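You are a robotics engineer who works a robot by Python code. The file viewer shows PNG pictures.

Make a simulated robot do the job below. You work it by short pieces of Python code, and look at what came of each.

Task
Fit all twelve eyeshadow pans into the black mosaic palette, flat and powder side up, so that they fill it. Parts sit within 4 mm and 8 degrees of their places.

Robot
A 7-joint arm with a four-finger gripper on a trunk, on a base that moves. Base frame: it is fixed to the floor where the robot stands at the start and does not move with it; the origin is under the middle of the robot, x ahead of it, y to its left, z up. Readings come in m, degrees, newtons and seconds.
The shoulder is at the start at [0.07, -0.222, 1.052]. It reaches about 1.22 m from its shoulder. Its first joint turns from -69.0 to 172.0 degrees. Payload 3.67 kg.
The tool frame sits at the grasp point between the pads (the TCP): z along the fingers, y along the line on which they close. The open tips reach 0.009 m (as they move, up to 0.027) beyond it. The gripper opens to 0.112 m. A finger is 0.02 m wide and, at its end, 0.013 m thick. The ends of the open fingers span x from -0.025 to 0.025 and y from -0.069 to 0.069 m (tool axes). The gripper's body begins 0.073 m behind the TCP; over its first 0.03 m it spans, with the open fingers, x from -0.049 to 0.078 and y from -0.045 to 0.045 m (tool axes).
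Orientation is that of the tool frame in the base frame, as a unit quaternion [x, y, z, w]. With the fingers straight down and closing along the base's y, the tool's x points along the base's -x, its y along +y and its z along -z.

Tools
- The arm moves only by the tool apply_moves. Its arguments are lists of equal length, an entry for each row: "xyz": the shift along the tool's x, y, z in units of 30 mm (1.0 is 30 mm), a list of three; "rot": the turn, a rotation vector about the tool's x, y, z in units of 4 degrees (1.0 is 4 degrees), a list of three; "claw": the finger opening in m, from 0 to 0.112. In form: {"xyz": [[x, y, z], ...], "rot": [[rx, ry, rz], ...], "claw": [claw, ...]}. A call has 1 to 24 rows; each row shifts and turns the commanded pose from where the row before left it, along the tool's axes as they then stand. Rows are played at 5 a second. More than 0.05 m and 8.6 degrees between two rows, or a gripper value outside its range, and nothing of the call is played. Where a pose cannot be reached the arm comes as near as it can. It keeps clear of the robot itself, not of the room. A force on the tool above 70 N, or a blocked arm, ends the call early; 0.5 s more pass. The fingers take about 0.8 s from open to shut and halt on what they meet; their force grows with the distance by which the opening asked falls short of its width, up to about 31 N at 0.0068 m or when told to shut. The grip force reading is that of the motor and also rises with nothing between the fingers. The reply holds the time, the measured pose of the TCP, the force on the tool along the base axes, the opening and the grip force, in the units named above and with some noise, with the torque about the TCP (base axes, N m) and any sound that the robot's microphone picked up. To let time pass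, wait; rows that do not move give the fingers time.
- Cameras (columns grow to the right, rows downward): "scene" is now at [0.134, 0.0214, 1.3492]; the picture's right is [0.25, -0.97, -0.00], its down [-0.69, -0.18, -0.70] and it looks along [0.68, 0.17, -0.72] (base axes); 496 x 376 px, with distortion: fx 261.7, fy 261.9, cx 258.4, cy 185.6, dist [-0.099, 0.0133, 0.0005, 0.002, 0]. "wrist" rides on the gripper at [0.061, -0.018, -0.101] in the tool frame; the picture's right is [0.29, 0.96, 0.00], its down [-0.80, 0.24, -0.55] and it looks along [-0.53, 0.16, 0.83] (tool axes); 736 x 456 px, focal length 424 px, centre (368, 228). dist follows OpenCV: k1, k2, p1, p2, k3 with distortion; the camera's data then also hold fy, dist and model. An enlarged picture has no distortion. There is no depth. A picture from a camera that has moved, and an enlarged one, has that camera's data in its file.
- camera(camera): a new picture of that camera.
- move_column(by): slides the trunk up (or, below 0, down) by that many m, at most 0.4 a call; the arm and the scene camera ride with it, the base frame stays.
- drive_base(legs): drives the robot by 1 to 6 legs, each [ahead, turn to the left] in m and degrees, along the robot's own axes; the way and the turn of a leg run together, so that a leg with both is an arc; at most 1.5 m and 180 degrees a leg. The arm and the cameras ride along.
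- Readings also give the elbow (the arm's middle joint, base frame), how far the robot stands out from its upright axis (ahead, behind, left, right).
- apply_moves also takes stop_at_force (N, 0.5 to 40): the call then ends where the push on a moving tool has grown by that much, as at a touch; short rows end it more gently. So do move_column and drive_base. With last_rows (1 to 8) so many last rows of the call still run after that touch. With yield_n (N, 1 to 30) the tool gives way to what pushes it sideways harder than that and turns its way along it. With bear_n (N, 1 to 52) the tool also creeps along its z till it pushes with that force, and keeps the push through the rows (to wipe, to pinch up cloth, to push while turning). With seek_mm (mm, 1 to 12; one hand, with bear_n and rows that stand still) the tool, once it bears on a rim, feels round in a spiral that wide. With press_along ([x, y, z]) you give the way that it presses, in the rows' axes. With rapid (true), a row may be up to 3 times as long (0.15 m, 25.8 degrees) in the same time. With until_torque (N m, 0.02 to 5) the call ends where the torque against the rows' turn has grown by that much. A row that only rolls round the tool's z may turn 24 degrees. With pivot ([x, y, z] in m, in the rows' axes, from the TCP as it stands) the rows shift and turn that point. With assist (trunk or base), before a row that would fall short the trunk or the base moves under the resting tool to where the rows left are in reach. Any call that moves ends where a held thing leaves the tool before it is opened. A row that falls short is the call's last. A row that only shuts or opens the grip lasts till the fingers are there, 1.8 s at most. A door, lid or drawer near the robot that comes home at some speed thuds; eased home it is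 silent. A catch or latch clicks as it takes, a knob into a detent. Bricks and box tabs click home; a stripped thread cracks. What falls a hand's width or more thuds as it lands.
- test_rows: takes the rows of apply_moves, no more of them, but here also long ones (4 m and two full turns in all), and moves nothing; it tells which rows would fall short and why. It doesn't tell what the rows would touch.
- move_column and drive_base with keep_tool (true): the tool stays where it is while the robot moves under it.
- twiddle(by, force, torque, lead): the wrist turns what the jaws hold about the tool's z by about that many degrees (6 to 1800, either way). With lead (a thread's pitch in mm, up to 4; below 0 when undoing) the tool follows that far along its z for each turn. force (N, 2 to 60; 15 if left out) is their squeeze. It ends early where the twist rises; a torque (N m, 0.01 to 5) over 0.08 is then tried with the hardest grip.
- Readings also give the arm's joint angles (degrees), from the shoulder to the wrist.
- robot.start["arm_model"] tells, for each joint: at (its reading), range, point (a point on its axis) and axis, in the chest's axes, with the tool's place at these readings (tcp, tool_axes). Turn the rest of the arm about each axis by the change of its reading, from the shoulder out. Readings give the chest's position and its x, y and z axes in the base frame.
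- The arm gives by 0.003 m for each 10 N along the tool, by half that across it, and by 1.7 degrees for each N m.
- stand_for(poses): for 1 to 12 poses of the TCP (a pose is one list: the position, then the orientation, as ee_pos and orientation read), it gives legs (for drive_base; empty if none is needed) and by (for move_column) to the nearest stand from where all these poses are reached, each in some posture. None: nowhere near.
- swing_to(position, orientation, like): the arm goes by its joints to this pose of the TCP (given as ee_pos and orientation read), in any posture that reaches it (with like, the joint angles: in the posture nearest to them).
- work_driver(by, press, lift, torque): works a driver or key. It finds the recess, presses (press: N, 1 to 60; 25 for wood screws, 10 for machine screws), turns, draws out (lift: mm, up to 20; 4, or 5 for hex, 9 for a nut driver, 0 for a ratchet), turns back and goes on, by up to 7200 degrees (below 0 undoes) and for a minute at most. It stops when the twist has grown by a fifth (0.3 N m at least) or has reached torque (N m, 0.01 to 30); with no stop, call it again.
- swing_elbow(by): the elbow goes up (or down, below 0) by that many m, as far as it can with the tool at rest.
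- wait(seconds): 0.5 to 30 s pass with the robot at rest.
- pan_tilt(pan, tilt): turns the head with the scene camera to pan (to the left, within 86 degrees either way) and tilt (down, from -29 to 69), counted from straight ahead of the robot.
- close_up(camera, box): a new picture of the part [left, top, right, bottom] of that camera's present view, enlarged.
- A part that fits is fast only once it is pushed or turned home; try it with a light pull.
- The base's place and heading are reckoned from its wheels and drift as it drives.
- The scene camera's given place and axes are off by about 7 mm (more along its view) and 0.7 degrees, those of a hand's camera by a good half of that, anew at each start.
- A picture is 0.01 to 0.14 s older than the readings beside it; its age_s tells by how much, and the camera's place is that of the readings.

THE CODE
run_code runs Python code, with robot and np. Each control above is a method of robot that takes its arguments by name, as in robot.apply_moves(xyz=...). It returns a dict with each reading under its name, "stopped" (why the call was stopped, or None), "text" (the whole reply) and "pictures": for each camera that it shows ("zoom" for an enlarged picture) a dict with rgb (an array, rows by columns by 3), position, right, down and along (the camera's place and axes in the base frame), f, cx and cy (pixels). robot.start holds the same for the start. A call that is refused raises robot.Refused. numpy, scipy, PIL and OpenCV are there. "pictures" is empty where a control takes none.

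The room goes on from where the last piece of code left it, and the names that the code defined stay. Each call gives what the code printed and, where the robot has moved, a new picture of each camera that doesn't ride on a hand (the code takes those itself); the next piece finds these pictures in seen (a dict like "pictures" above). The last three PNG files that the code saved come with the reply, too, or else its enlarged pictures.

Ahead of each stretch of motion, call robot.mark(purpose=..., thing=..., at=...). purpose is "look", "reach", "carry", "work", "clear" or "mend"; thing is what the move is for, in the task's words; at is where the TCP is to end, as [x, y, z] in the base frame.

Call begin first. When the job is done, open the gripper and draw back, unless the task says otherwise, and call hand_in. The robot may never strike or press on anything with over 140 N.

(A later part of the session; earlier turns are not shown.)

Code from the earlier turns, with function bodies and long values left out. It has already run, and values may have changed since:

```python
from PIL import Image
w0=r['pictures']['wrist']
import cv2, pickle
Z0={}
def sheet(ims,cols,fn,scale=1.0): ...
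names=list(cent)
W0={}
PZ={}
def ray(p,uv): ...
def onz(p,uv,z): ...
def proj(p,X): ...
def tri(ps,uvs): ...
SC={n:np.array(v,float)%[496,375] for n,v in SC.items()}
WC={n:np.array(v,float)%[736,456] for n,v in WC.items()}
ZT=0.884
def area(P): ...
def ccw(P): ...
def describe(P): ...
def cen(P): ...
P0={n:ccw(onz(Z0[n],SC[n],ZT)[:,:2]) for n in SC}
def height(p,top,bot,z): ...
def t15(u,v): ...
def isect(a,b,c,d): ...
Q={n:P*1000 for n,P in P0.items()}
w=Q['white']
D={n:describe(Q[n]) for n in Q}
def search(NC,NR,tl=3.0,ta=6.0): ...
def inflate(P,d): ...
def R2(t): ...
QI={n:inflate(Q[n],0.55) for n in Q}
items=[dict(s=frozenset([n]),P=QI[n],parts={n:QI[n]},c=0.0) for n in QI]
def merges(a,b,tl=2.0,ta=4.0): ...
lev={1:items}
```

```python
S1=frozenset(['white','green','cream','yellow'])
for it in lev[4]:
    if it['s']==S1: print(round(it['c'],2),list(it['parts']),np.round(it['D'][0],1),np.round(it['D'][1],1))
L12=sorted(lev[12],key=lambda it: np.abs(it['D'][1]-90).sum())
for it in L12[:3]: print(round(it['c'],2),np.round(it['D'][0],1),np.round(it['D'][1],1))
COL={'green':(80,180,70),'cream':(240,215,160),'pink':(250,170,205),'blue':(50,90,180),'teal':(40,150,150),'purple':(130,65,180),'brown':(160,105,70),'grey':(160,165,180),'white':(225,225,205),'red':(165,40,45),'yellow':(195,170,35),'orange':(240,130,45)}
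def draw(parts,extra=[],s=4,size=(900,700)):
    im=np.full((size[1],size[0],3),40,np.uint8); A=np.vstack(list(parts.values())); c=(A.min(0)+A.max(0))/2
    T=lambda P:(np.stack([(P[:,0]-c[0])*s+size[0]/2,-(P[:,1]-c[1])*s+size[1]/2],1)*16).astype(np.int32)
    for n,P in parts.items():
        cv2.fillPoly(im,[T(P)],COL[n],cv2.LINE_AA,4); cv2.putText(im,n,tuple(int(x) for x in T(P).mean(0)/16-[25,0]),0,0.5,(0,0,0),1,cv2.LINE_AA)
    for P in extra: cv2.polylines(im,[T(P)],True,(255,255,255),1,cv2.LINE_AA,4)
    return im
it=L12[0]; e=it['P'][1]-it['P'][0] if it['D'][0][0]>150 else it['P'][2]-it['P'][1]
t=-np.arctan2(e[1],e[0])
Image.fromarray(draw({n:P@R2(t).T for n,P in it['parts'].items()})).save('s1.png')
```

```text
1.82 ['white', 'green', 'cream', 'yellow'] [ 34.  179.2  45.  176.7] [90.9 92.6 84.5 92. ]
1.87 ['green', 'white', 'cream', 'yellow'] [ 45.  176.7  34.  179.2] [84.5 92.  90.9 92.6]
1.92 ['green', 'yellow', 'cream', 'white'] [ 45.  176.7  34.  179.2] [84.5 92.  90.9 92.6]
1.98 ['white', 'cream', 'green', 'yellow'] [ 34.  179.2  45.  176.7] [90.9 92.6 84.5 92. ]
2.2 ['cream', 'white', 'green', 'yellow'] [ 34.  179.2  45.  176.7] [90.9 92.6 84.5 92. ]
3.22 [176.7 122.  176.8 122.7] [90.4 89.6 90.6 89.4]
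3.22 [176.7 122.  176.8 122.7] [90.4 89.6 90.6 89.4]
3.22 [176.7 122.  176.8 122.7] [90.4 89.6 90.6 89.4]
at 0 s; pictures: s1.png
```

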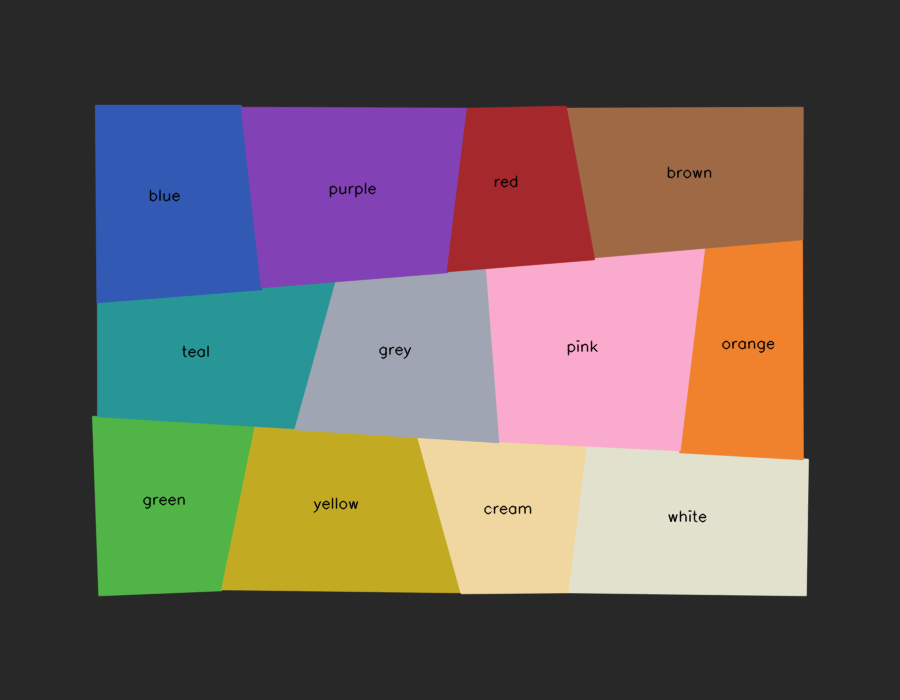

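```python
a=W0['green']['rgb'][20:120,340:450]; b=W0['green']['rgb'][350:450,330:440]
c=W0['blue']['rgb'][120:220,200:310]; d=W0['blue']['rgb'][290:390,430:540]
sheet([a,b,c,d],2,'s1.png',5)
F1=robot.close_up(camera='wrist',box=[470,170,736,430])['pictures']['zoom']
F2=robot.close_up(camera='wrist',box=[30,50,260,310])['pictures']['zoom']
sheet([F1['rgb'],F2['rgb']],2,'s2.png')
F3=robot.close_up(camera='scene',box=[0,100,150,215])['pictures']['zoom']
Image.fromarray(cv2.resize(F3['rgb'],None,fx=2,fy=2,interpolation=cv2.INTER_CUBIC)).save('s3.png')
print([ (F['f'],F['cx'],F['cy']) for F in (F1,F2,F3)])
```

```text
[(743.1, 90.6, 101.7), (743.1, 645.4, 312.2), (710.1, 796.2, 274.8)]
at 0 s; pictures: s1.png, s2.png, s3.png
```

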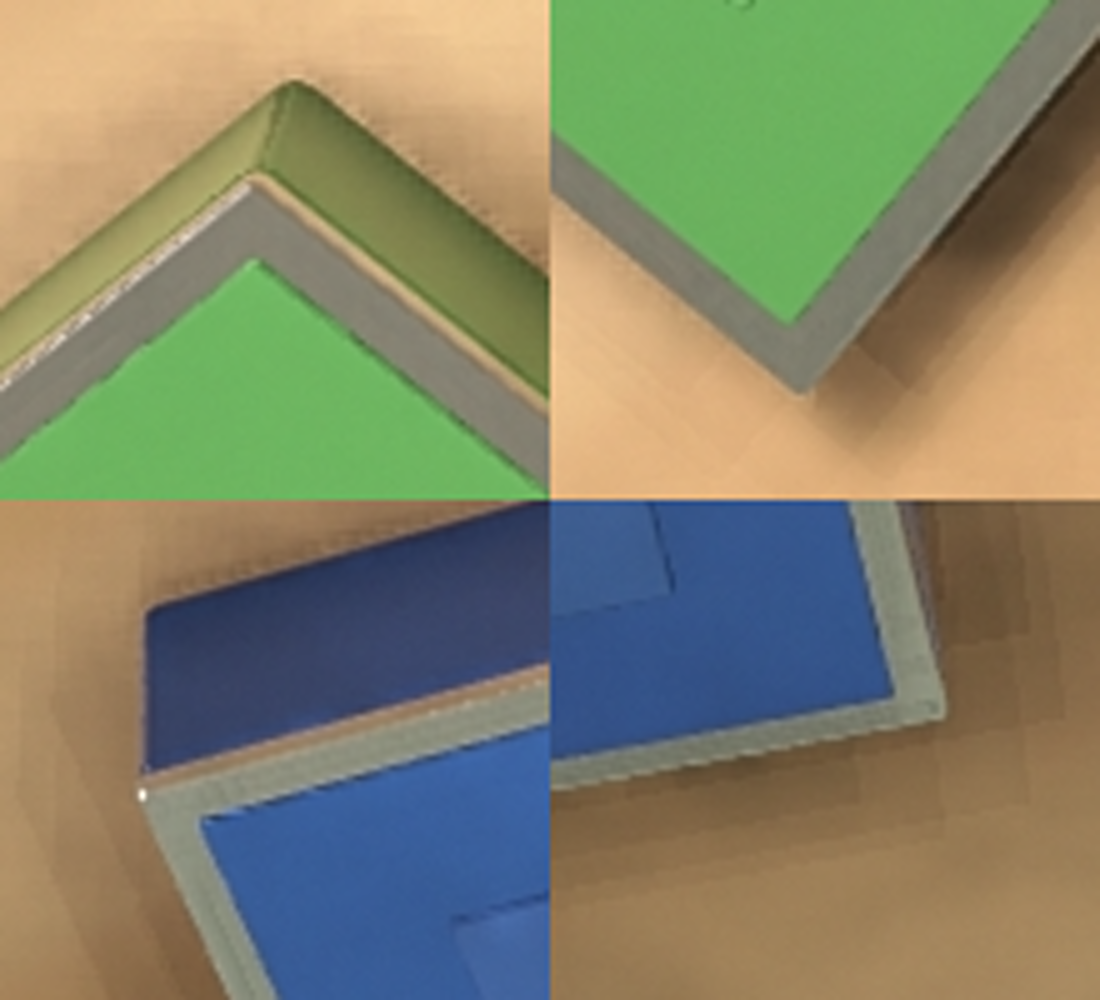

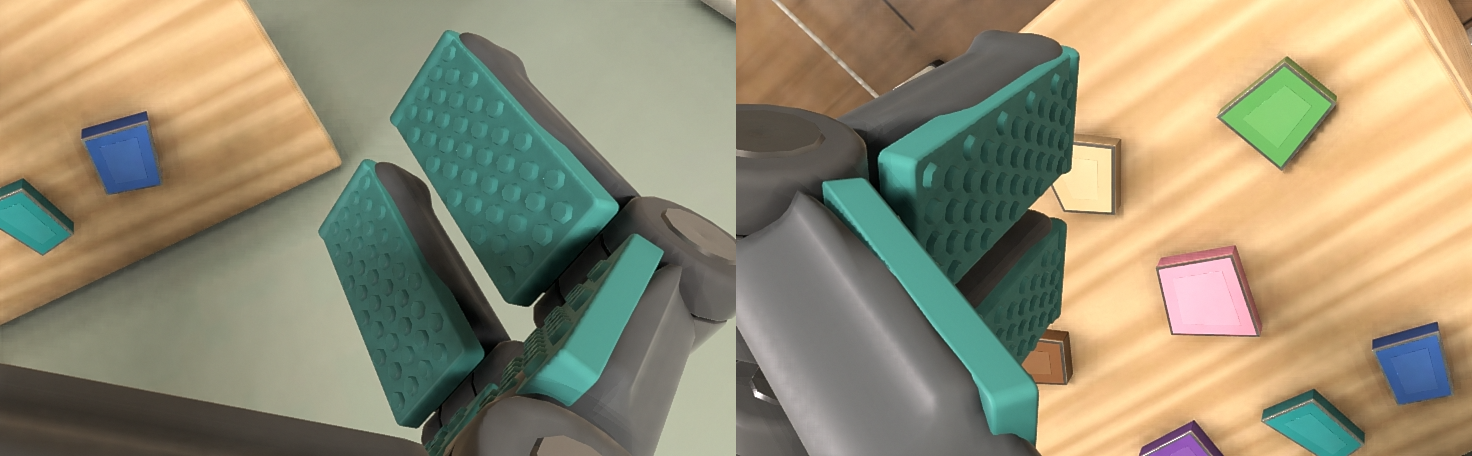

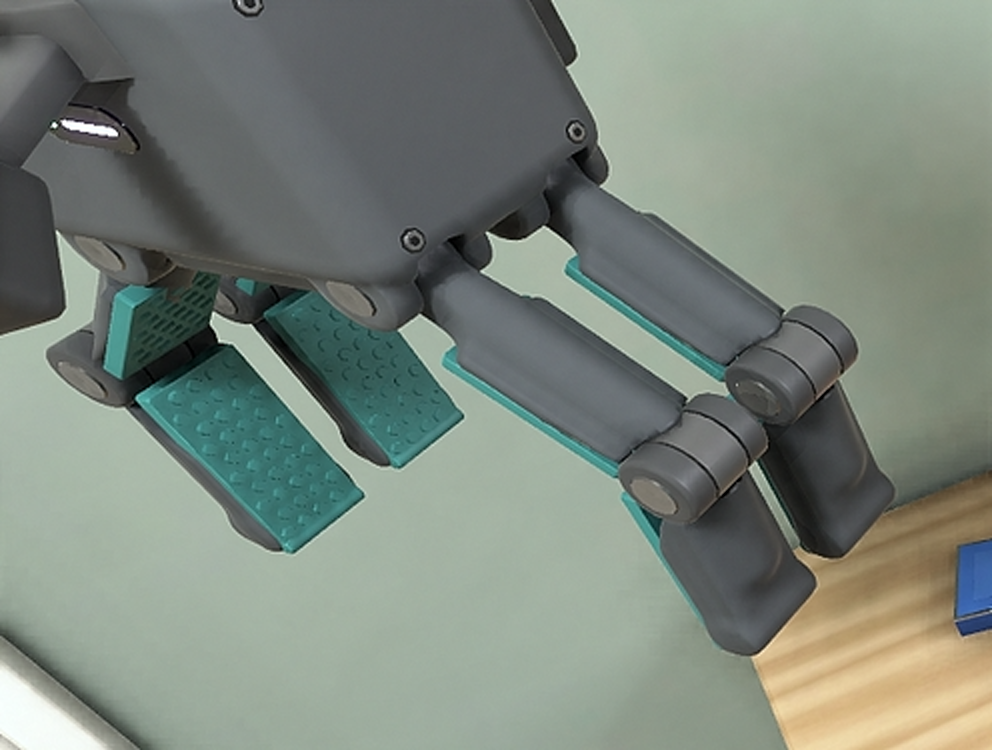

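```python
for i in range(4):
    r=robot.camera(camera='wrist'); p=r['pictures']['wrist']
    print({k:v for k,v in r.items() if k not in('pictures',)}); print(p['position'],p['right'],p['down'],p['along'])
print([W0[n]['position'] for n in W0])
ps=robot.start['pictures']['scene']
print(onz(ps,[(152,306),(398,150),(318,102),(108,203)],0.874))
print(onz(w0,[(510,262),(452,163)],0.874))
print(open('now.json').read()[:1500])
print([m for m in dir(robot) if not m.startswith('_')])
```

```text
{'stopped': None, 'text': 'taken', 'taken': ''}
[0.2483 0.2939 1.2226] [-0.2866  0.958  -0.0005] [0.7968 0.2387 0.5552] [ 0.532   0.1587 -0.8318]
{'stopped': None, 'text': 'taken', 'taken': ''}
[0.2483 0.2939 1.2226] [-0.2866  0.958  -0.0005] [0.7968 0.2387 0.5552] [ 0.532   0.1587 -0.8318]
{'stopped': None, 'text': 'taken', 'taken': ''}
[0.2483 0.2939 1.2226] [-0.2866  0.958  -0.0005] [0.7968 0.2387 0.5552] [ 0.532   0.1587 -0.8318]
{'stopped': None, 'text': 'taken', 'taken': ''}
[0.2483 0.2939 1.2226] [-0.2866  0.958  -0.0005] [0.7968 0.2387 0.5552] [ 0.532   0.1587 -0.8318]
[array([0.2483, 0.2939, 1.2226]), array([0.2483, 0.2939, 1.2226]), array([0.2483, 0.2939, 1.2226]), array([0.2483, 0.2939, 1.2226]), array([0.2483, 0.2939, 1.2226])]
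[[ 0.2427  0.2477  0.874 ]
 [ 0.835  -0.2341  0.874 ]
 [ 1.0667  0.0295  0.874 ]
 [ 0.4333  0.4824  0.874 ]]
[[0.4696 0.5148 0.874 ]
 [0.3825 0.4125 0.874 ]]
{"scene": "pics/001_scene"}
['Refused', 'start']
at 0 s; pictures: none, as the robot has not moved
```

```python
from scipy.ndimage import map_coordinates, gaussian_filter1d
from scipy.spatial.transform import Rotation as Rot
def sample(p,uv):
    im=p.get('_f')
    if im is None: im=p['_f']=p['rgb'].astype(np.float32)
    sh=uv.shape[:-1]; u=uv.reshape(-1,2).astype(np.float32)
    o=np.stack([map_coordinates(im[:,:,k],[u[:,1],u[:,0]],order=1,mode='constant',cval=np.nan) for k in range(3)],1)
    return o.reshape(*sh,3)
def robust_line(t,s,tol):
    best=None
    idx=np.arange(len(t))
    for i in idx[::max(1,len(t)//12)]:
        for j in idx[::max(1,len(t)//12)]:
            if j<=i+1: continue
            k=(s[j]-s[i])/(t[j]-t[i]); 
            if abs(k)>0.15: continue
            r=np.abs(s-s[i]-k*(t-t[i])); sc=np.maximum(0,1-(r/tol)**2).sum()
            if best is None or sc>best[0]: best=(sc,r<tol)
    return None if best is None else best[1]
def powder_edge(p,A,B,nrm,rng=0.9e-3,cin=None,tol=0.12e-3,ctol=45,margin=2e-3):
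    """A,B 3D ends of the edge, nrm outward in-plane normal. returns pixel points on the powder's border"""
    L=np.linalg.norm(B-A); e=(B-A)/L
    ts=np.arange(margin,L-margin,0.8e-3); ss=np.arange(-rng-0.6e-3,rng+0.7e-3,0.04e-3)
    if len(ts)<4: return None
    X=A+ts[:,None,None,None]*e+ss[None,:,None,None]*nrm+np.array([-0.25e-3,0,0.25e-3])[None,None,:,None]*e
    C=sample(p,proj(p,X.reshape(-1,3)).reshape(*X.shape[:3],2)).mean(2)
    T=[];S=[]
    for t,c in zip(ts,C):
        if np.isnan(c).any(): continue
        ci=c[:10].mean(0)
        if cin is not None and np.linalg.norm(ci-cin)>ctol: continue
        d=np.linalg.norm(c-ci,axis=1)
        k0=np.argmax(d>16)
        if d[k0]<=16 or k0<8: continue
        k1=min(len(d),k0+18)
        if k1-k0<10: continue
        pl=np.median(d[k0+8:k1]) 
        if pl<14: continue
        k=np.argmax(d>pl/2)
        if k<8: continue
        T.append(t);S.append(ss[k-1]+(pl/2-d[k-1])/(d[k]-d[k-1])*0.04e-3)
    if len(T)<5: return None
    T=np.array(T);S=np.array(S); ok=robust_line(T,S,tol)
    if ok is None or ok.sum()<5: return None
    return proj(p,A+T[ok,None]*e+S[ok,None]*nrm)
def powder_edges(p,P3,rng=0.9e-3,tol=0.12e-3,ctol=45,cin=None):
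    """P3: ccw polygon in 3D"""
    c=P3.mean(0); n=np.cross(P3[1]-P3[0],P3[2]-P3[1]); n/=np.linalg.norm(n)
    if cin is None:
        pts=np.array([c+(0.8)*((P3[i]*(1-a)+P3[(i+1)%len(P3)]*a)-c) for i in range(len(P3)) for a in np.linspace(0,1,8)])
        cin=np.nanmedian(sample(p,proj(p,pts)),0)
    out={}
    for i in range(len(P3)):
        A,B=P3[i],P3[(i+1)%len(P3)]; nr=np.cross(B-A,n); nr/=np.linalg.norm(nr)
        uv=powder_edge(p,A,B,nr,rng,cin,tol,ctol)
        if uv is not None: out[i]=uv
    return out
def z3(P,z): return np.c_[P,np.full(len(P),z)]
def poly_from_edges(p,E,z,P):
    ls=[]
    for i in range(len(P)):
        if i in E:
            X=onz(p,E[i],z)[:,:2]; m=X.mean(0); d=np.linalg.svd(X-m)[2][0]; ls.append((m,m+d*0.01))
        else: ls.append((P[i],P[(i+1)%len(P)]))
    return np.array([isect(*ls[i-1],*ls[i]) for i in range(len(P))])
def overlay(p,E=None,polys=[],k=1):
    im=cv2.resize(p['rgb'],None,fx=k,fy=k,interpolation=cv2.INTER_CUBIC) if k!=1 else p['rgb'].copy()
    im=np.ascontiguousarray(im)
    T=lambda uv:np.round(((uv+.5)*k-.5)*16).astype(np.int32)
    for P in polys: cv2.polylines(im,[T(proj(p,P))],True,(0,255,255),1,cv2.LINE_AA,4)
    if E:
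        for uv in (E.values() if isinstance(E,dict) else E):
            for q in T(uv): cv2.circle(im,tuple(int(x) for x in q),16,(255,0,0),-1,cv2.LINE_AA,4)
    return im
ES={};PW={};EW={}
for n in names:
    P=inflate(P0[n],-1.5e-3)
    for it in range(2):
        E=powder_edges(Z0[n],z3(P,ZT),tol=0.2e-3); P=poly_from_edges(Z0[n],E,ZT,P)
    ES[n]=E;PW[n]=P
    print(n,[len(E.get(i,[])) for i in range(len(P))],np.round(describe(P)[0]*1000,1),np.round(describe(P)[1],1))
for n in W0:
    Pi=ccw(onz(W0[n],WC[n],ZT)[:,:2]); k=np.argmin(np.linalg.norm(Pi-cen(Pi)-(P0[n][0]-cen(P0[n])),axis=1)); P=inflate(np.roll(Pi,-k,0),-1.5e-3)
    for it in range(2):
        E=powder_edges(W0[n],z3(P,ZT),tol=0.2e-3); P=poly_from_edges(W0[n],E,ZT,P)
    EW[n]=E
    print('w',n,[len(E.get(i,[])) for i in range(len(P))],np.round(describe(P)[0]*1000,1),np.round(describe(P)[1],1))
sheet([overlay(Z0[n],ES[n])[60:320,100:400] for n in names],4,'s1.png',1.3)
```

```text
green [45, 41, 47, 29] [39.7 36.3 40.8 27. ] [103.8  79.7  86.8  89.7]
cream [43, 43, 25, 38] [38.2 37.6 23.4 34.3] [ 85.6  71.  105.5  97.8]
pink [45, 47, 54, 59] [39.9 41.3 47.1 50.7] [89.8 98.8 93.3 78.1]
blue [40, 48, 35, 51] [36.7 41.4 32.1 44.3] [84.8 88.9 96.1 90.1]
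teal [36, 64, 26, 53] [33.5 54.2 24.8 45.2] [102.3  69.3  95.6  92.9]
purple [45, 49, 41, 60] [41.  41.9 37.1 50.9] [ 83.3  91.3 102.2  83.2]
brown [43, 38, 56, 31] [54.8 33.7 48.6 28.7] [89.7 79.4 95.4 95.5]
grey [19, 38, 38, 49] [39.3 33.4 35.  46.6] [ 81.3  90.6 110.6  77.4]
white [0, 37, 24, 12, 61] [34.1 38.6 24.5 13.5 52.1] [ 92.4  84.4 134.8 133.1  95.4]
red [31, 22, 41, 35] [34.2 20.5 36.7 31.5] [ 84.4 100.8  97.   77.8]
yellow [34, 47, 24, 39] [39.2 53.1 37.6 34.6] [ 98.8  77.8  74.2 109.2]
orange [50, 21, 45, 28] [50.5 20.  47.5 25.7] [ 86.5  84.9 102.   86.7]
w green [44, 40, 46, 29] [39.1 35.8 40.2 26.6] [103.7  79.9  86.6  89.9]
w pink [45, 47, 54, 58] [39.3 41.  46.4 50.3] [89.8 98.8 93.4 78. ]
w blue [41, 47, 35, 51] [36.2 41.3 31.6 44.3] [84.8 88.9 96.3 90. ]
w teal [37, 63, 26, 52] [33.2 53.9 24.6 45. ] [102.1  69.4  95.2  93.2]
w purple [46, 48, 41, 59] [40.6 42.  36.8 50.9] [ 83.4  91.3 102.2  83.1]
at 0 s; pictures: s1.png
```

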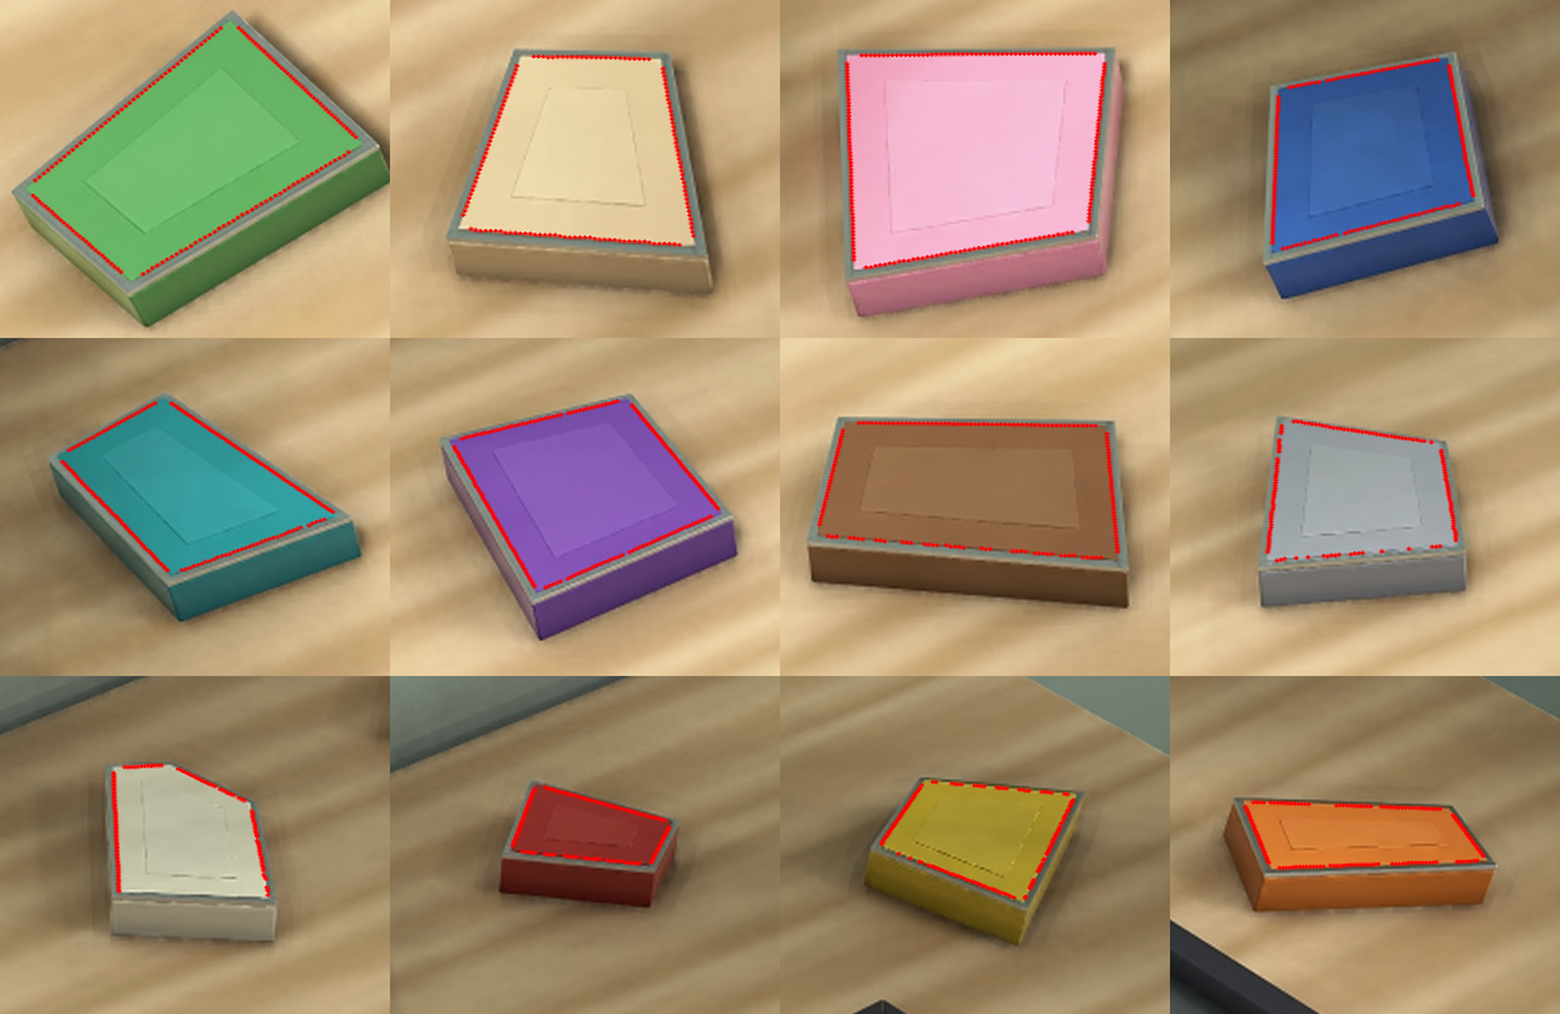

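```python
ROWS=[['brown','red','purple','blue'],['orange','pink','grey','teal'],['white','cream','yellow','green']]
def cells(lp):
    """lp (mm): W,H,cut, row1 v at left,right, row2 v at left,right, 9 x (u at v0-20, u at v0+20)"""
    W,H,c=lp[:3]; A=np.array
    hl=[(A([-88,-H/2]),A([88,-H/2])),(A([-88,lp[3]]),A([88,lp[4]])),(A([-88,lp[5]]),A([88,lp[6]])),(A([-88,H/2]),A([88,H/2]))]
    out={}
    for j in range(3):
        v0=(j-1)*40.
        vl=[(A([-W/2,-1]),A([-W/2,1]))]+[(A([lp[7+j*6+2*i],v0-20]),A([lp[8+j*6+2*i],v0+20])) for i in range(3)]+[(A([W/2,-1]),A([W/2,1]))]
        for i in range(4):
            P=[isect(*vl[i],*hl[j]),isect(*vl[i+1],*hl[j]),isect(*vl[i+1],*hl[j+1]),isect(*vl[i],*hl[j+1])]
            if (i,j)==(0,2): P=P[:3]+[A([-W/2+c,H/2]),A([-W/2,H/2-c])]
            out[ROWS[j][i]]=A(P)/1000
    return out
# initial layout from the merge
it=L12[0]; e=it['P'][1]-it['P'][0] if it['D'][0][0]>150 else it['P'][2]-it['P'][1]
t=-np.arctan2(e[1],e[0])+np.pi; parts={n:(P-it['P'].mean(0))@R2(t).T for n,P in it['parts'].items()}
def order4(P):
    k=np.argmin((P-P.mean(0))@[1,1]); return np.roll(P,-k,0),k
lp=[176.6,122.4,18.7]
O={n:order4(P)[0] for n,P in parts.items()}
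lp+=[O['brown'][3][1],O['blue'][2][1],O['orange'][3][1],O['teal'][2][1]]
for j in range(3):
    for i in range(3):
        P=O[ROWS[j][i]]; a,b=P[1],P[2]; f=lambda v:a[0]+(v-a[1])*(b[0]-a[0])/(b[1]-a[1]); lp+=[f((j-1)*40-20),f((j-1)*40+20)]
lp0=np.array(lp); C0=cells(lp0); CC={n:np.round(cen(C0[n]),4) for n in C0}
def fit2d(A,B):
    a,b=A.mean(0),B.mean(0); H=(A-a).T@(B-b); t=np.arctan2(H[0,1]-H[1,0],H[0,0]+H[1,1]); return np.r_[b-R2(t)@a,t]
def ap(pose,P): return P@R2(pose[2]).T+pose[:2]
KOFF={};pose0={}
for n in names:
    A=inflate(C0[n],-2.1e-3)-CC[n]; best=[]
    for k in range(len(A)):
        B=np.roll(PW[n],-k,0); ps_=fit2d(A,B); best.append((np.abs(ap(ps_,A)-B).max(),k,ps_))
    best.sort(key=lambda x:x[0]); KOFF[n]=best[0][1]; pose0[n]=best[0][2]; print(n,np.round([b[0]*1000 for b in best],1),pose0[n][:2],np.degrees(pose0[n][2]).round(1))
def palpoly(W,H,c): return np.array([[-W/2,-H/2],[W/2,-H/2],[W/2,H/2],[-W/2+c,H/2],[-W/2,H/2-c]])/1000
innerw=np.array([onz(PZ[k],t15(*uv),0.886)[0,:2] for k,uv in [('near',(1120,870)),('right',(403,805)),('far',(1127,224)),('cut',(345,219)),('cut',(332,316))]])
pal0=fit2d(palpoly(176.4,122.5,18.7),innerw); print(pal0,np.degrees(pal0[2]))
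def grad_edge(p,A,B,nrm,pol,rng=1e-3,tol=0.15e-3,minstep=8,margin=3e-3,step=1.5e-3,sig=2.5,ridge=False):
    L=np.linalg.norm(B-A); e=(B-A)/L
    ts=np.arange(margin,L-margin,step); ss=np.arange(-rng-0.5e-3,rng+0.5e-3,0.04e-3)
    X=A+ts[:,None,None,None]*e+ss[None,:,None,None]*nrm+np.linspace(-0.6e-3,0.6e-3,5)[None,None,:,None]*e
    C=sample(p,proj(p,X.reshape(-1,3)).reshape(*X.shape[:3],2)).mean(2)@np.array([.3,.59,.11])
    T=[];S=[]
    for t,c in zip(ts,C):
        if np.isnan(c).any(): continue
        g=-gaussian_filter1d(c,sig,order=2,mode='nearest')*sig**2*2.5 if ridge else pol*gaussian_filter1d(c,sig,order=1,mode='nearest')*sig*2.5
        k=12+np.argmax(g[12:-12])
        if g[k]<minstep or k in(12,len(g)-13): continue
        T.append(t);S.append(ss[k]+0.04e-3*0.5*(g[k-1]-g[k+1])/(g[k-1]-2*g[k]+g[k+1]))
    if len(T)<5: return None
    T=np.array(T);S=np.array(S); ok=robust_line(T,S,tol)
    if ok is None or ok.sum()<5: return None
    return proj(p,A+T[ok,None]*e+S[ok,None]*nrm)
def pal_edges(p,inner,outer,z,rng=1e-3,tol=0.15e-3):
    out={}
    for kind,P in (('in',inner),('out',outer)):
        P3=z3(P,z)
        for i in range(5):
            A,B=P3[i],P3[(i+1)%5]; nr=np.cross(B-A,[0,0,1.]); nr/=np.linalg.norm(nr)
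            if kind=='in': nr=-nr
            sil=(p['position']-A)@nr<0     # the wall under this edge faces away: silhouette
            uv=grad_edge(p,A,B,nr,1,rng,tol,ridge=not sil,minstep=8 if sil else 5)
            if uv is not None: out[(kind,i,'sil' if sil else 'hl')]=uv
    return out
EP={k:pal_edges(PZ[k],ap(pal0,palpoly(176.4,122.5,18.7)),ap(pal0,inflate(palpoly(176.4,122.5,18.7),9e-3)),0.886,tol=0.2e-3) for k in PZ}
for k in EP: print(k,{a:len(b) for a,b in EP[k].items()})
sheet([overlay(PZ[k],EP[k],k=1.5) for k in PZ],2,'s1.png')
```

```text
green [1.  4.1 9.6 9.7] [0.3667 0.2812] 66.1
cream [0.4 7.6 8.2 8.6] [0.4245 0.1927] -77.2
pink [0.3 5.2 5.9 6.1] [0.48   0.2652] -157.9
blue [0.2 2.7 7.9 8. ] [0.4937 0.3907] 120.2
teal [ 0.4  6.1 17.3 17.4] [0.558  0.3465] 59.8
purple [0.5 5.1 8.6 8.6] [0.6125 0.274 ] -137.6
brown [ 0.2  3.6 13.9 14.1] [0.5521 0.1652] -81.8
grey [0.5 7.1 7.3 7.9] [0.6782 0.1961] 16.6
white [ 1.5 18.6 20.4 21.2 22.7] [0.805 0.146] -161.9
red [0.3 5.8 8.  8.3] [0.8893 0.0897] -6.9
yellow [ 1.4 10.1 10.3 10.5] [ 0.9079 -0.0281] 168.6
orange [ 0.5  3.7 16.8 17.2] [ 0.8226 -0.1139] 17.7
[ 0.706  -0.0036 -0.6797] -38.94496532522058
cut {('in', 2, 'hl'): 58, ('in', 4, 'sil'): 48, ('out', 2, 'sil'): 63, ('out', 3, 'sil'): 19}
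far {('in', 2, 'hl'): 13, ('out', 1, 'sil'): 58, ('out', 2, 'sil'): 66}
right {('in', 0, 'sil'): 56, ('out', 0, 'hl'): 81, ('out', 1, 'sil'): 61}
near {('in', 0, 'sil'): 55, ('in', 4, 'sil'): 57, ('out', 0, 'hl'): 55}
at 0 s; pictures: s1.png
```

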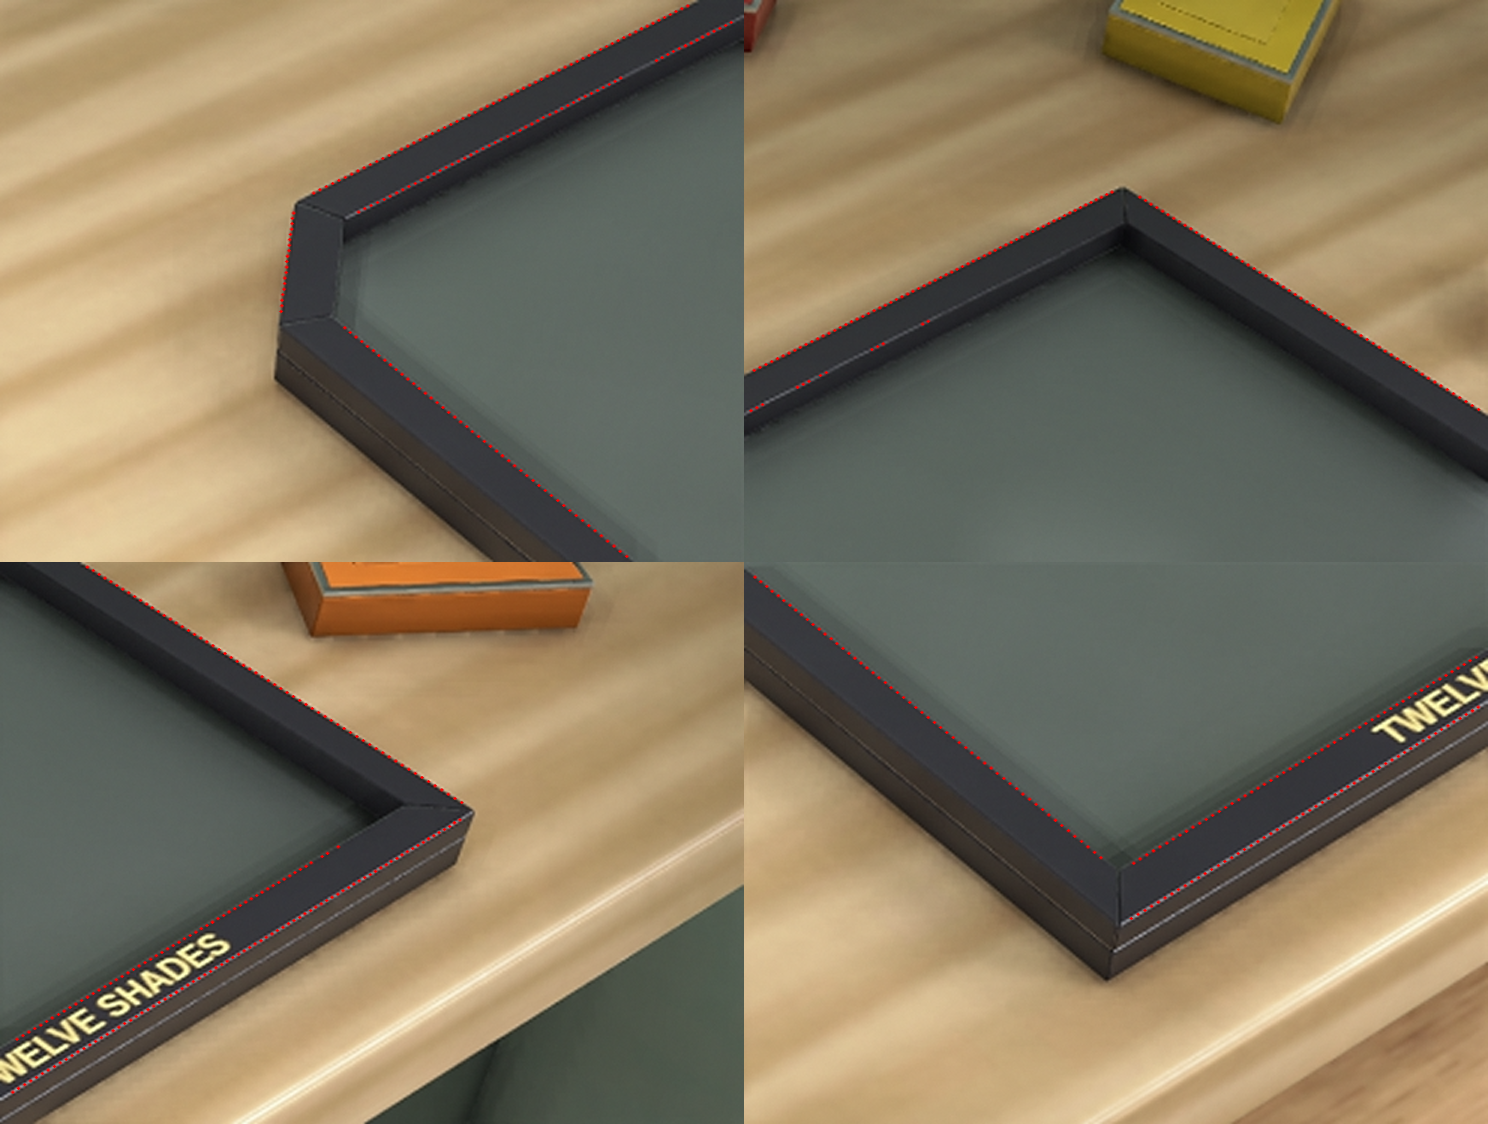

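```python
SHOTS={}   # id -> dict(cam,R,t)
OBS=[]     # dict(shot,obj,edge,rays(2x3 camera frame),sig)
def camRT(p):
    R=np.stack([p['right'],p['down'],p['along']],1); U,_,Vt=np.linalg.svd(R); return U@Vt,np.array(p['position'],float)
def add_shot(sid,cam,p): R,t=camRT(p); SHOTS[sid]=dict(cam=cam,R=R,t=t)
def two_rays(p,uv):
    n=(uv-[p['cx'],p['cy']])/p['f']; m=n.mean(0); d=np.linalg.svd(n-m)[2][0]; s=((n-m)@d).std()
    return np.c_[np.array([m-s*d,m+s*d]),np.ones(2)]
def add_obs(sid,p,obj,E,sig):
    for k,uv in E.items():
        if len(uv)>=8: OBS.append(dict(shot=sid,obj=obj,edge=k,rays=two_rays(p,uv),sig=sig*max(1,np.sqrt(25/len(uv)))))
add_shot('s0','scene',Z0['green']); add_shot('w0','wrist',W0['green'])
for n in names:
    m=len(P0[n]); add_obs('s0',Z0[n],n,{(i-KOFF[n])%m:uv for i,uv in ES[n].items()},0.12e-3)
    if n in EW: add_obs('w0',W0[n],n,{(i-KOFF[n])%m:uv for i,uv in EW[n].items()},0.07e-3)
for k in EP: add_obs('s0',PZ[k],'pal',EP[k],0.12e-3)
# parameters: name -> (value, prior mean, prior sigma)
PAR={}
def addpar(k,v,s,m=None): v=np.atleast_1d(np.array(v,float)); PAR[k]=[v.copy(),v.copy() if m is None else np.array(m,float),np.broadcast_to(np.array(s,float),v.shape).copy()]
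addpar('lay',lp0,3.0); addpar('dp',[2.1],0.5); addpar('ZT',[0.884],0.02); addpar('rimdz',[0.002],0.0003)
addpar('palgeo',[176.4,122.5,18.7,9.0],2.0); addpar('pal',pal0,[.1,.1,1])
for n in names: addpar(n,pose0[n],[.1,.1,1])
addpar('scene',np.zeros(6),[0.008]*3+[0.004,0.004,0.007]); addpar('wrist',np.zeros(6),[0.005]*3+[0.0025,0.0025,0.004])
addpar('bias',[0,0,0],0.1)   # edge bias (mm): scene powder, silhouette, highlight
def val(): return {k:v[0] for k,v in PAR.items()}
def campose(V,sid):
    s=SHOTS[sid]; m=V[s['cam']]; R=s['R']@Rot.from_rotvec(m[:3]).as_matrix(); t=s['t']+s['R']@m[3:]
    k='shot_'+sid
    if k in V:
        dR=Rot.from_rotvec(V[k][:3]).as_matrix(); c=s.get('tcp',t); R=dR@R; t=c+dR@(t-c)+V[k][3:]
    return R,t
def shapes(V):
    C=cells(V['lay']); return {n:inflate(C[n],-V['dp'][0]/1000)-CC[n] for n in C}
def obs_res(V,obs,cache=None):
    SH=shapes(V); pg=V['palgeo']; pin=palpoly(*pg[:3]); pol={'in':pin,'out':inflate(pin,pg[3]/1000)}
    CP={}; out=[]
    for o in obs:
        if o['shot'] not in CP: CP[o['shot']]=campose(V,o['shot'])
        R,t=CP[o['shot']]; ob=o['obj']; z=V['ZT'][0]
        if ob.startswith('pal'):
            kind,i,ty=o['edge']; P=pol[kind]; z+=V['rimdz'][0]; b=(V['bias'][1] if ty=='sil' else V['bias'][2])*(1 if kind=='out' else -1)/1000
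        else:
            P=SH[ob.split('@')[0]]; i=o['edge']; b=V['bias'][0]/1000 if SHOTS[o['shot']]['cam']=='scene' else 0
            if '@' in ob: z+=V['floordz'][0]
        AB=ap(V[ob],P[[i,(i+1)%len(P)]]); e=AB[1]-AB[0]; nr=np.array([e[1],-e[0]])/np.hypot(*e)
        d=o['rays']@R.T; X=t[:2]+d[:,:2]*((z-t[2])/d[:,2])[:,None]
        out.append((X-AB[0])@nr-b)
    return np.array(out)
def solve(free=None,obs=None,verbose=True,iters=6):
    obs=OBS if obs is None else obs
    free=list(PAR) if free is None else free
    sg=np.array([o['sig'] for o in obs])[:,None]
    for it in range(iters):
        V=val(); r=obs_res(V,obs); w=1/sg/np.sqrt(1+(r/sg/2.5)**2) if it>0 else 1/sg*np.ones_like(r)
        J=[];pr=[];ps=[]
        for k in free:
            if k.startswith('shot_'): idx=[i for i,o in enumerate(obs) if o['shot']==k[5:]]
            elif k.split('@')[0] in names or k=='pal' or k.startswith('pal@'): idx=[i for i,o in enumerate(obs) if o['obj']==k]
            else: idx=list(range(len(obs)))
            sub=[obs[i] for i in idx]
            for j in range(len(V[k])):
                h=min(PAR[k][2][j]*1e-3,1e-3 if k in('lay','dp','palgeo','bias') else 1e-5); V2=dict(V); V2[k]=V[k].copy(); V2[k][j]+=h
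                col=np.zeros_like(r)
                if idx: col[idx]=(obs_res(V2,sub)-r[idx])/h
                J.append((col*w).ravel()); pr.append(V[k][j]-PAR[k][1][j]); ps.append(PAR[k][2][j])
        J=np.array(J).T; ps=np.array(ps); pr=np.array(pr); Js=J*ps
        Hh=Js.T@Js+np.eye(len(ps)); dx=-np.linalg.solve(Hh,Js.T@(r*w).ravel()+pr/ps)*ps
        i=0
        for k in free: m=len(PAR[k][0]); PAR[k][0]=PAR[k][0]+dx[i:i+m]; i+=m
    sd=np.sqrt(np.diag(np.linalg.inv(Hh)))*ps; SD={}; i=0
    for k in free: m=len(PAR[k][0]); SD[k]=sd[i:i+m]; i+=m
    r=obs_res(val(),obs)
    if verbose:
        print('rms mm',np.sqrt((r**2).mean())*1000)
        for o,x in zip(obs,r):
            if np.abs(x).max()>max(3*o['sig'],0.25e-3): print('  big',o['shot'],o['obj'],o['edge'],np.round(x*1000,2))
    return SD
SD=solve()
for k in ('lay','dp','ZT','rimdz','palgeo','pal','scene','wrist','bias'): print(k,PAR[k][0],'+-',SD[k])
```

```text
rms mm 0.06606857516241882
lay [175.6171 123.0113  18.2464 -28.7823 -12.4151  26.4651  16.4222 -28.6932 -36.2815  -3.9318   1.0502  51.625   47.1618 -62.8692 -58.174   -8.5168
 -12.3349  28.0817  39.2367 -34.4978 -29.1217   9.6499  -1.5368  47.0546  56.5637] +- [1.6164 1.1993 0.2409 0.1829 0.2706 0.2003 0.2483 0.4997 0.5015 0.1438 0.1481 0.3869 0.3914 0.479  0.4738 0.1608 0.1522 0.4045 0.4057 0.5574 0.5512
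 0.267  0.2579 0.3636 0.3543]
dp [2.2295] +- [0.21]
ZT [0.8824] +- [0.0041]
rimdz [0.002] +- [0.0003]
palgeo [176.0825 122.8271  18.3228   8.5137] +- [1.3177 0.9161 0.253  0.1721]
pal [ 0.7079 -0.0023 -0.6764] +- [0.0045 0.0034 0.0042]
scene [ 0.     -0.0012 -0.001   0.0015 -0.0007  0.0084] +- [0.0009 0.003  0.003  0.0025 0.0023 0.0037]
wrist [ 0.0052 -0.0022  0.0009  0.0006 -0.0005 -0.0026] +- [0.0013 0.0025 0.0035 0.0022 0.0021 0.0034]
bias [-0.0748 -0.0003 -0.0016] +- [0.0207 0.0997 0.0997]
at 0 s; pictures: none, as the robot has not moved
```

```python
vdir=np.array([0.631,0.776])
B=onz(w0,[(423,73),(460,47),(492,22)],0.0); print('baseboard foot',B,B[:,:2]@vdir)
B=onz(w0,[(426,78),(497,29)],0.09); print('baseboard top',B,B[:,:2]@vdir)
B=onz(ps,[(143,337),(174,318)],0.0); print('baseboard foot scene',B,B[:,:2]@vdir)
A_=onz(ps,[(349,293),(403,245)],0.0); print('rack feet',A_)
nn=np.cross(A_[1]-A_[0],[0,0,1]); 
for uv in [(436,180),(476,100),(474,128)]:
    d=ray(ps,uv)[0]; print(uv,ps['position']+d*((A_[0]-ps['position'])@nn)/(d@nn))
r=robot.close_up(camera='scene',box=[330,60,496,310]); Image.fromarray(cv2.resize(r['pictures']['zoom']['rgb'],None,fx=2,fy=2)).save('s1.png')
r=robot.close_up(camera='wrist',box=[400,0,560,100]); BB=r['pictures']['zoom']; Image.fromarray(BB['rgb']).save('s2.png')
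def Rtool(yaw):  # tool x at azimuth yaw (deg), z down
    c,s=np.cos(np.radians(yaw)),np.sin(np.radians(yaw)); return np.array([[c,s,0],[s,-c,0],[0,0,-1.]])
def quat(R): return Rot.from_matrix(R).as_quat().tolist()
poses=[[*PAR[n][0][:2],0.91,*quat(Rtool(180))] for n in names]
print(robot.stand_for(poses=poses)['text'])
```

```text
baseboard foot [[0.4885 0.5251 0.    ]
 [0.3963 0.5967 0.    ]
 [0.3157 0.6523 0.    ]] [0.7157 0.7131 0.7054]
baseboard top [[0.4803 0.52   0.09  ]
 [0.3214 0.6445 0.09  ]] [0.7066 0.7029]
baseboard foot scene [[0.2956 0.6338 0.    ]
 [0.4206 0.5276 0.    ]] [0.6784 0.6749]
rack feet [[ 0.767  -0.3057  0.    ]
 [ 1.1422 -0.6237  0.    ]]
(436, 180) [ 0.9299 -0.4437  0.7088]
(476, 100) [ 0.8441 -0.3711  1.06  ]
(474, 128) [ 0.9905 -0.4952  0.9058]
legs: [[0.075, 0.0]]
by: 0.0
at 0 s; pictures: scene, s1.png, s2.png
```

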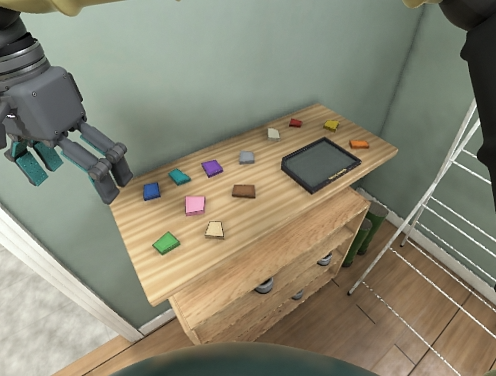

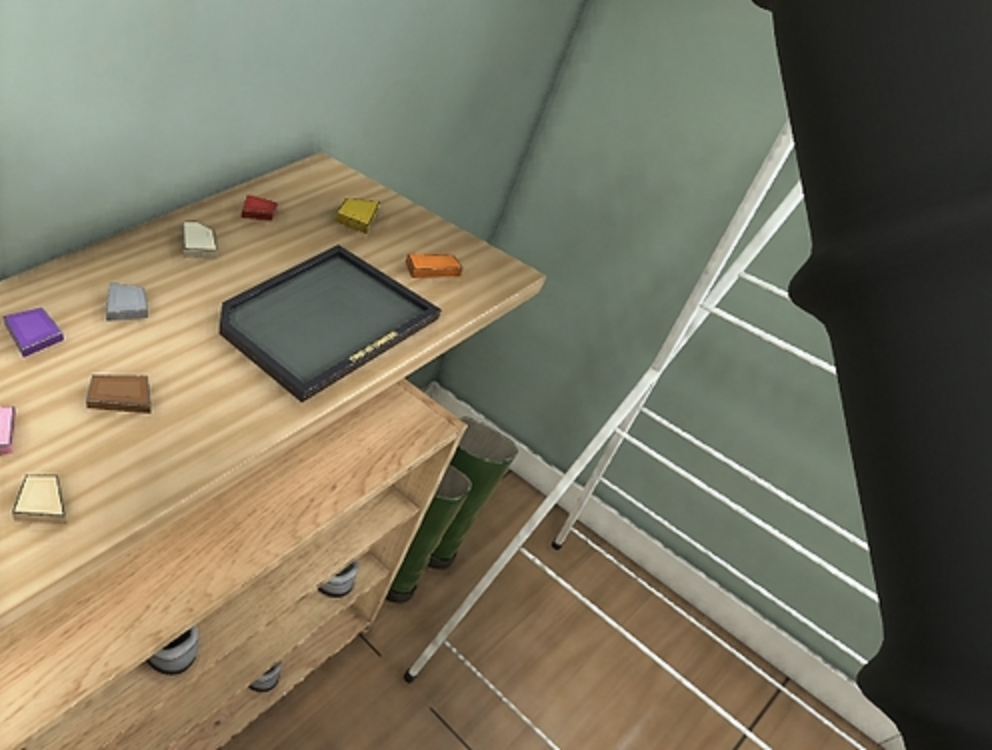

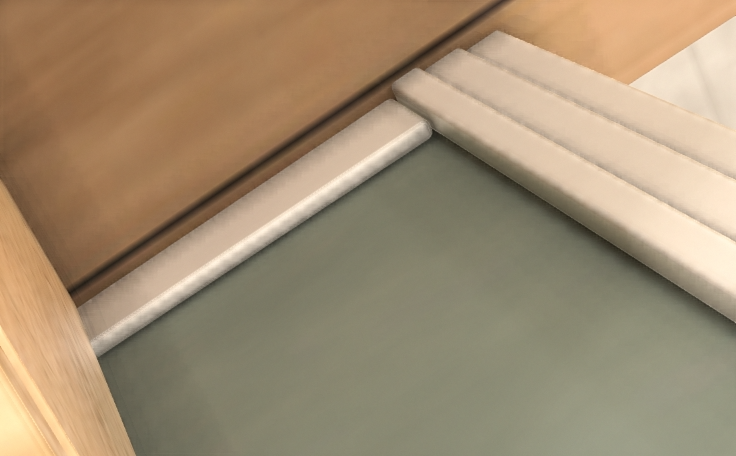

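```python
TA=robot.close_up(camera='wrist',box=[480,175,664,305])['pictures']['zoom']
TB=robot.close_up(camera='wrist',box=[70,60,270,240])['pictures']['zoom']
Image.fromarray(cv2.resize(TA['rgb'],None,fx=2,fy=2,interpolation=cv2.INTER_CUBIC)).save('s1.png')
Image.fromarray(cv2.resize(TB['rgb'],None,fx=2,fy=2,interpolation=cv2.INTER_CUBIC)).save('s2.png')
AM=robot.start['arm_model']; AT=np.radians(AM['at']); AX=np.array(AM['axis']); AX/=np.linalg.norm(AX,axis=1,keepdims=True); PT=np.array(AM['point']); RNG=np.array(AM['range'])
def fk(qdeg,chest=np.array([0.0007,0.0004,1.0512])):
    R=np.eye(3);t=np.zeros(3);pts=[];axs=[]
    for i in range(7):
        pts.append(R@PT[i]+t+chest);axs.append(R@AX[i])
        Ri=Rot.from_rotvec(AX[i]*(np.radians(qdeg[i])-AT[i])).as_matrix(); t=t+R@(PT[i]-Ri@PT[i]); R=R@Ri
    return R@np.array(AM['tcp'])+t+chest,R@np.array(AM['tool_axes']).T,np.array(pts),np.array(axs)
def ik(p,Rt,q0):
    q=np.array(q0,float)
    for _ in range(100):
        x,R,pts,axs=fk(q); e=np.r_[p-x,Rot.from_matrix(Rt@R.T).as_rotvec()]
        if np.abs(e).max()<1e-5: break
        J=np.r_[np.cross(axs,x-pts).T,axs.T]; dq=np.linalg.pinv(J)@e; q+=np.degrees(dq)*min(1,0.1/np.abs(dq).max())
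    return q
for n in names+['pal']:
    q=ik(np.r_[PAR[n][0][:2],0.905],Rtool(100),AM['at']); pts=fk(q)[2]; f=pts[5]-pts[3]
    print(n,np.round(q),'elbow',pts[3].round(2),'az',np.degrees(np.arctan2(f[1],f[0])).round(),'theta',np.degrees(PAR[n][0][2]).round(),'v',(PAR[n][0][:2]@vdir).round(3))
```

```text
green [126.  -6.  76. 116. 118.  61.  11.] elbow [ 0.49 -0.13  1.35] az 106.0 theta 67.0 v 0.452
cream [123.   6.  74. 122. 114.  64.   6.] elbow [ 0.51 -0.24  1.33] az 101.0 theta -77.0 v 0.42
pink [120.  -0.  73. 109. 116.  66.  -0.] elbow [ 0.52 -0.18  1.3 ] az 95.0 theta -158.0 v 0.509
blue [119. -13.  74.  92. 119.  69.  -4.] elbow [ 0.51 -0.07  1.28] az 92.0 theta 120.0 v 0.615
teal [116.  -8.  73.  91. 117.  71.  -9.] elbow [ 0.53 -0.11  1.27] az 87.0 theta 60.0 v 0.621
purple [114.   0.  72.  94. 114.  73. -14.] elbow [ 0.55 -0.19  1.26] az 82.0 theta -138.0 v 0.599
brown [117.  12.  72. 111. 112.  70.  -8.] elbow [ 0.54 -0.29  1.28] az 87.0 theta -82.0 v 0.479
grey [112.   8.  72.  93. 112.  75. -21.] elbow [ 0.56 -0.26  1.24] az 75.0 theta 17.0 v 0.581
white [108.   9.  72.  77. 110.  80. -36.] elbow [ 0.57 -0.27  1.2 ] az 60.0 theta -162.0 v 0.623
red [105.   9.  73.  66. 109.  83. -47.] elbow [ 0.58 -0.27  1.17] az 49.0 theta -7.0 v 0.632
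yellow [104.  19.  74.  70. 107.  84. -52.] elbow [ 0.56 -0.36  1.17] az 44.0 theta 169.0 v 0.553
orange [107.  33.  73.  89. 105.  83. -47.] elbow [ 0.51 -0.47  1.18] az 49.0 theta 18.0 v 0.433
pal [111.  28.  72. 103. 107.  78. -30.] elbow [ 0.52 -0.44  1.21] az 66.0 theta -39.0 v 0.445
at 0 s; pictures: s1.png, s2.png
```

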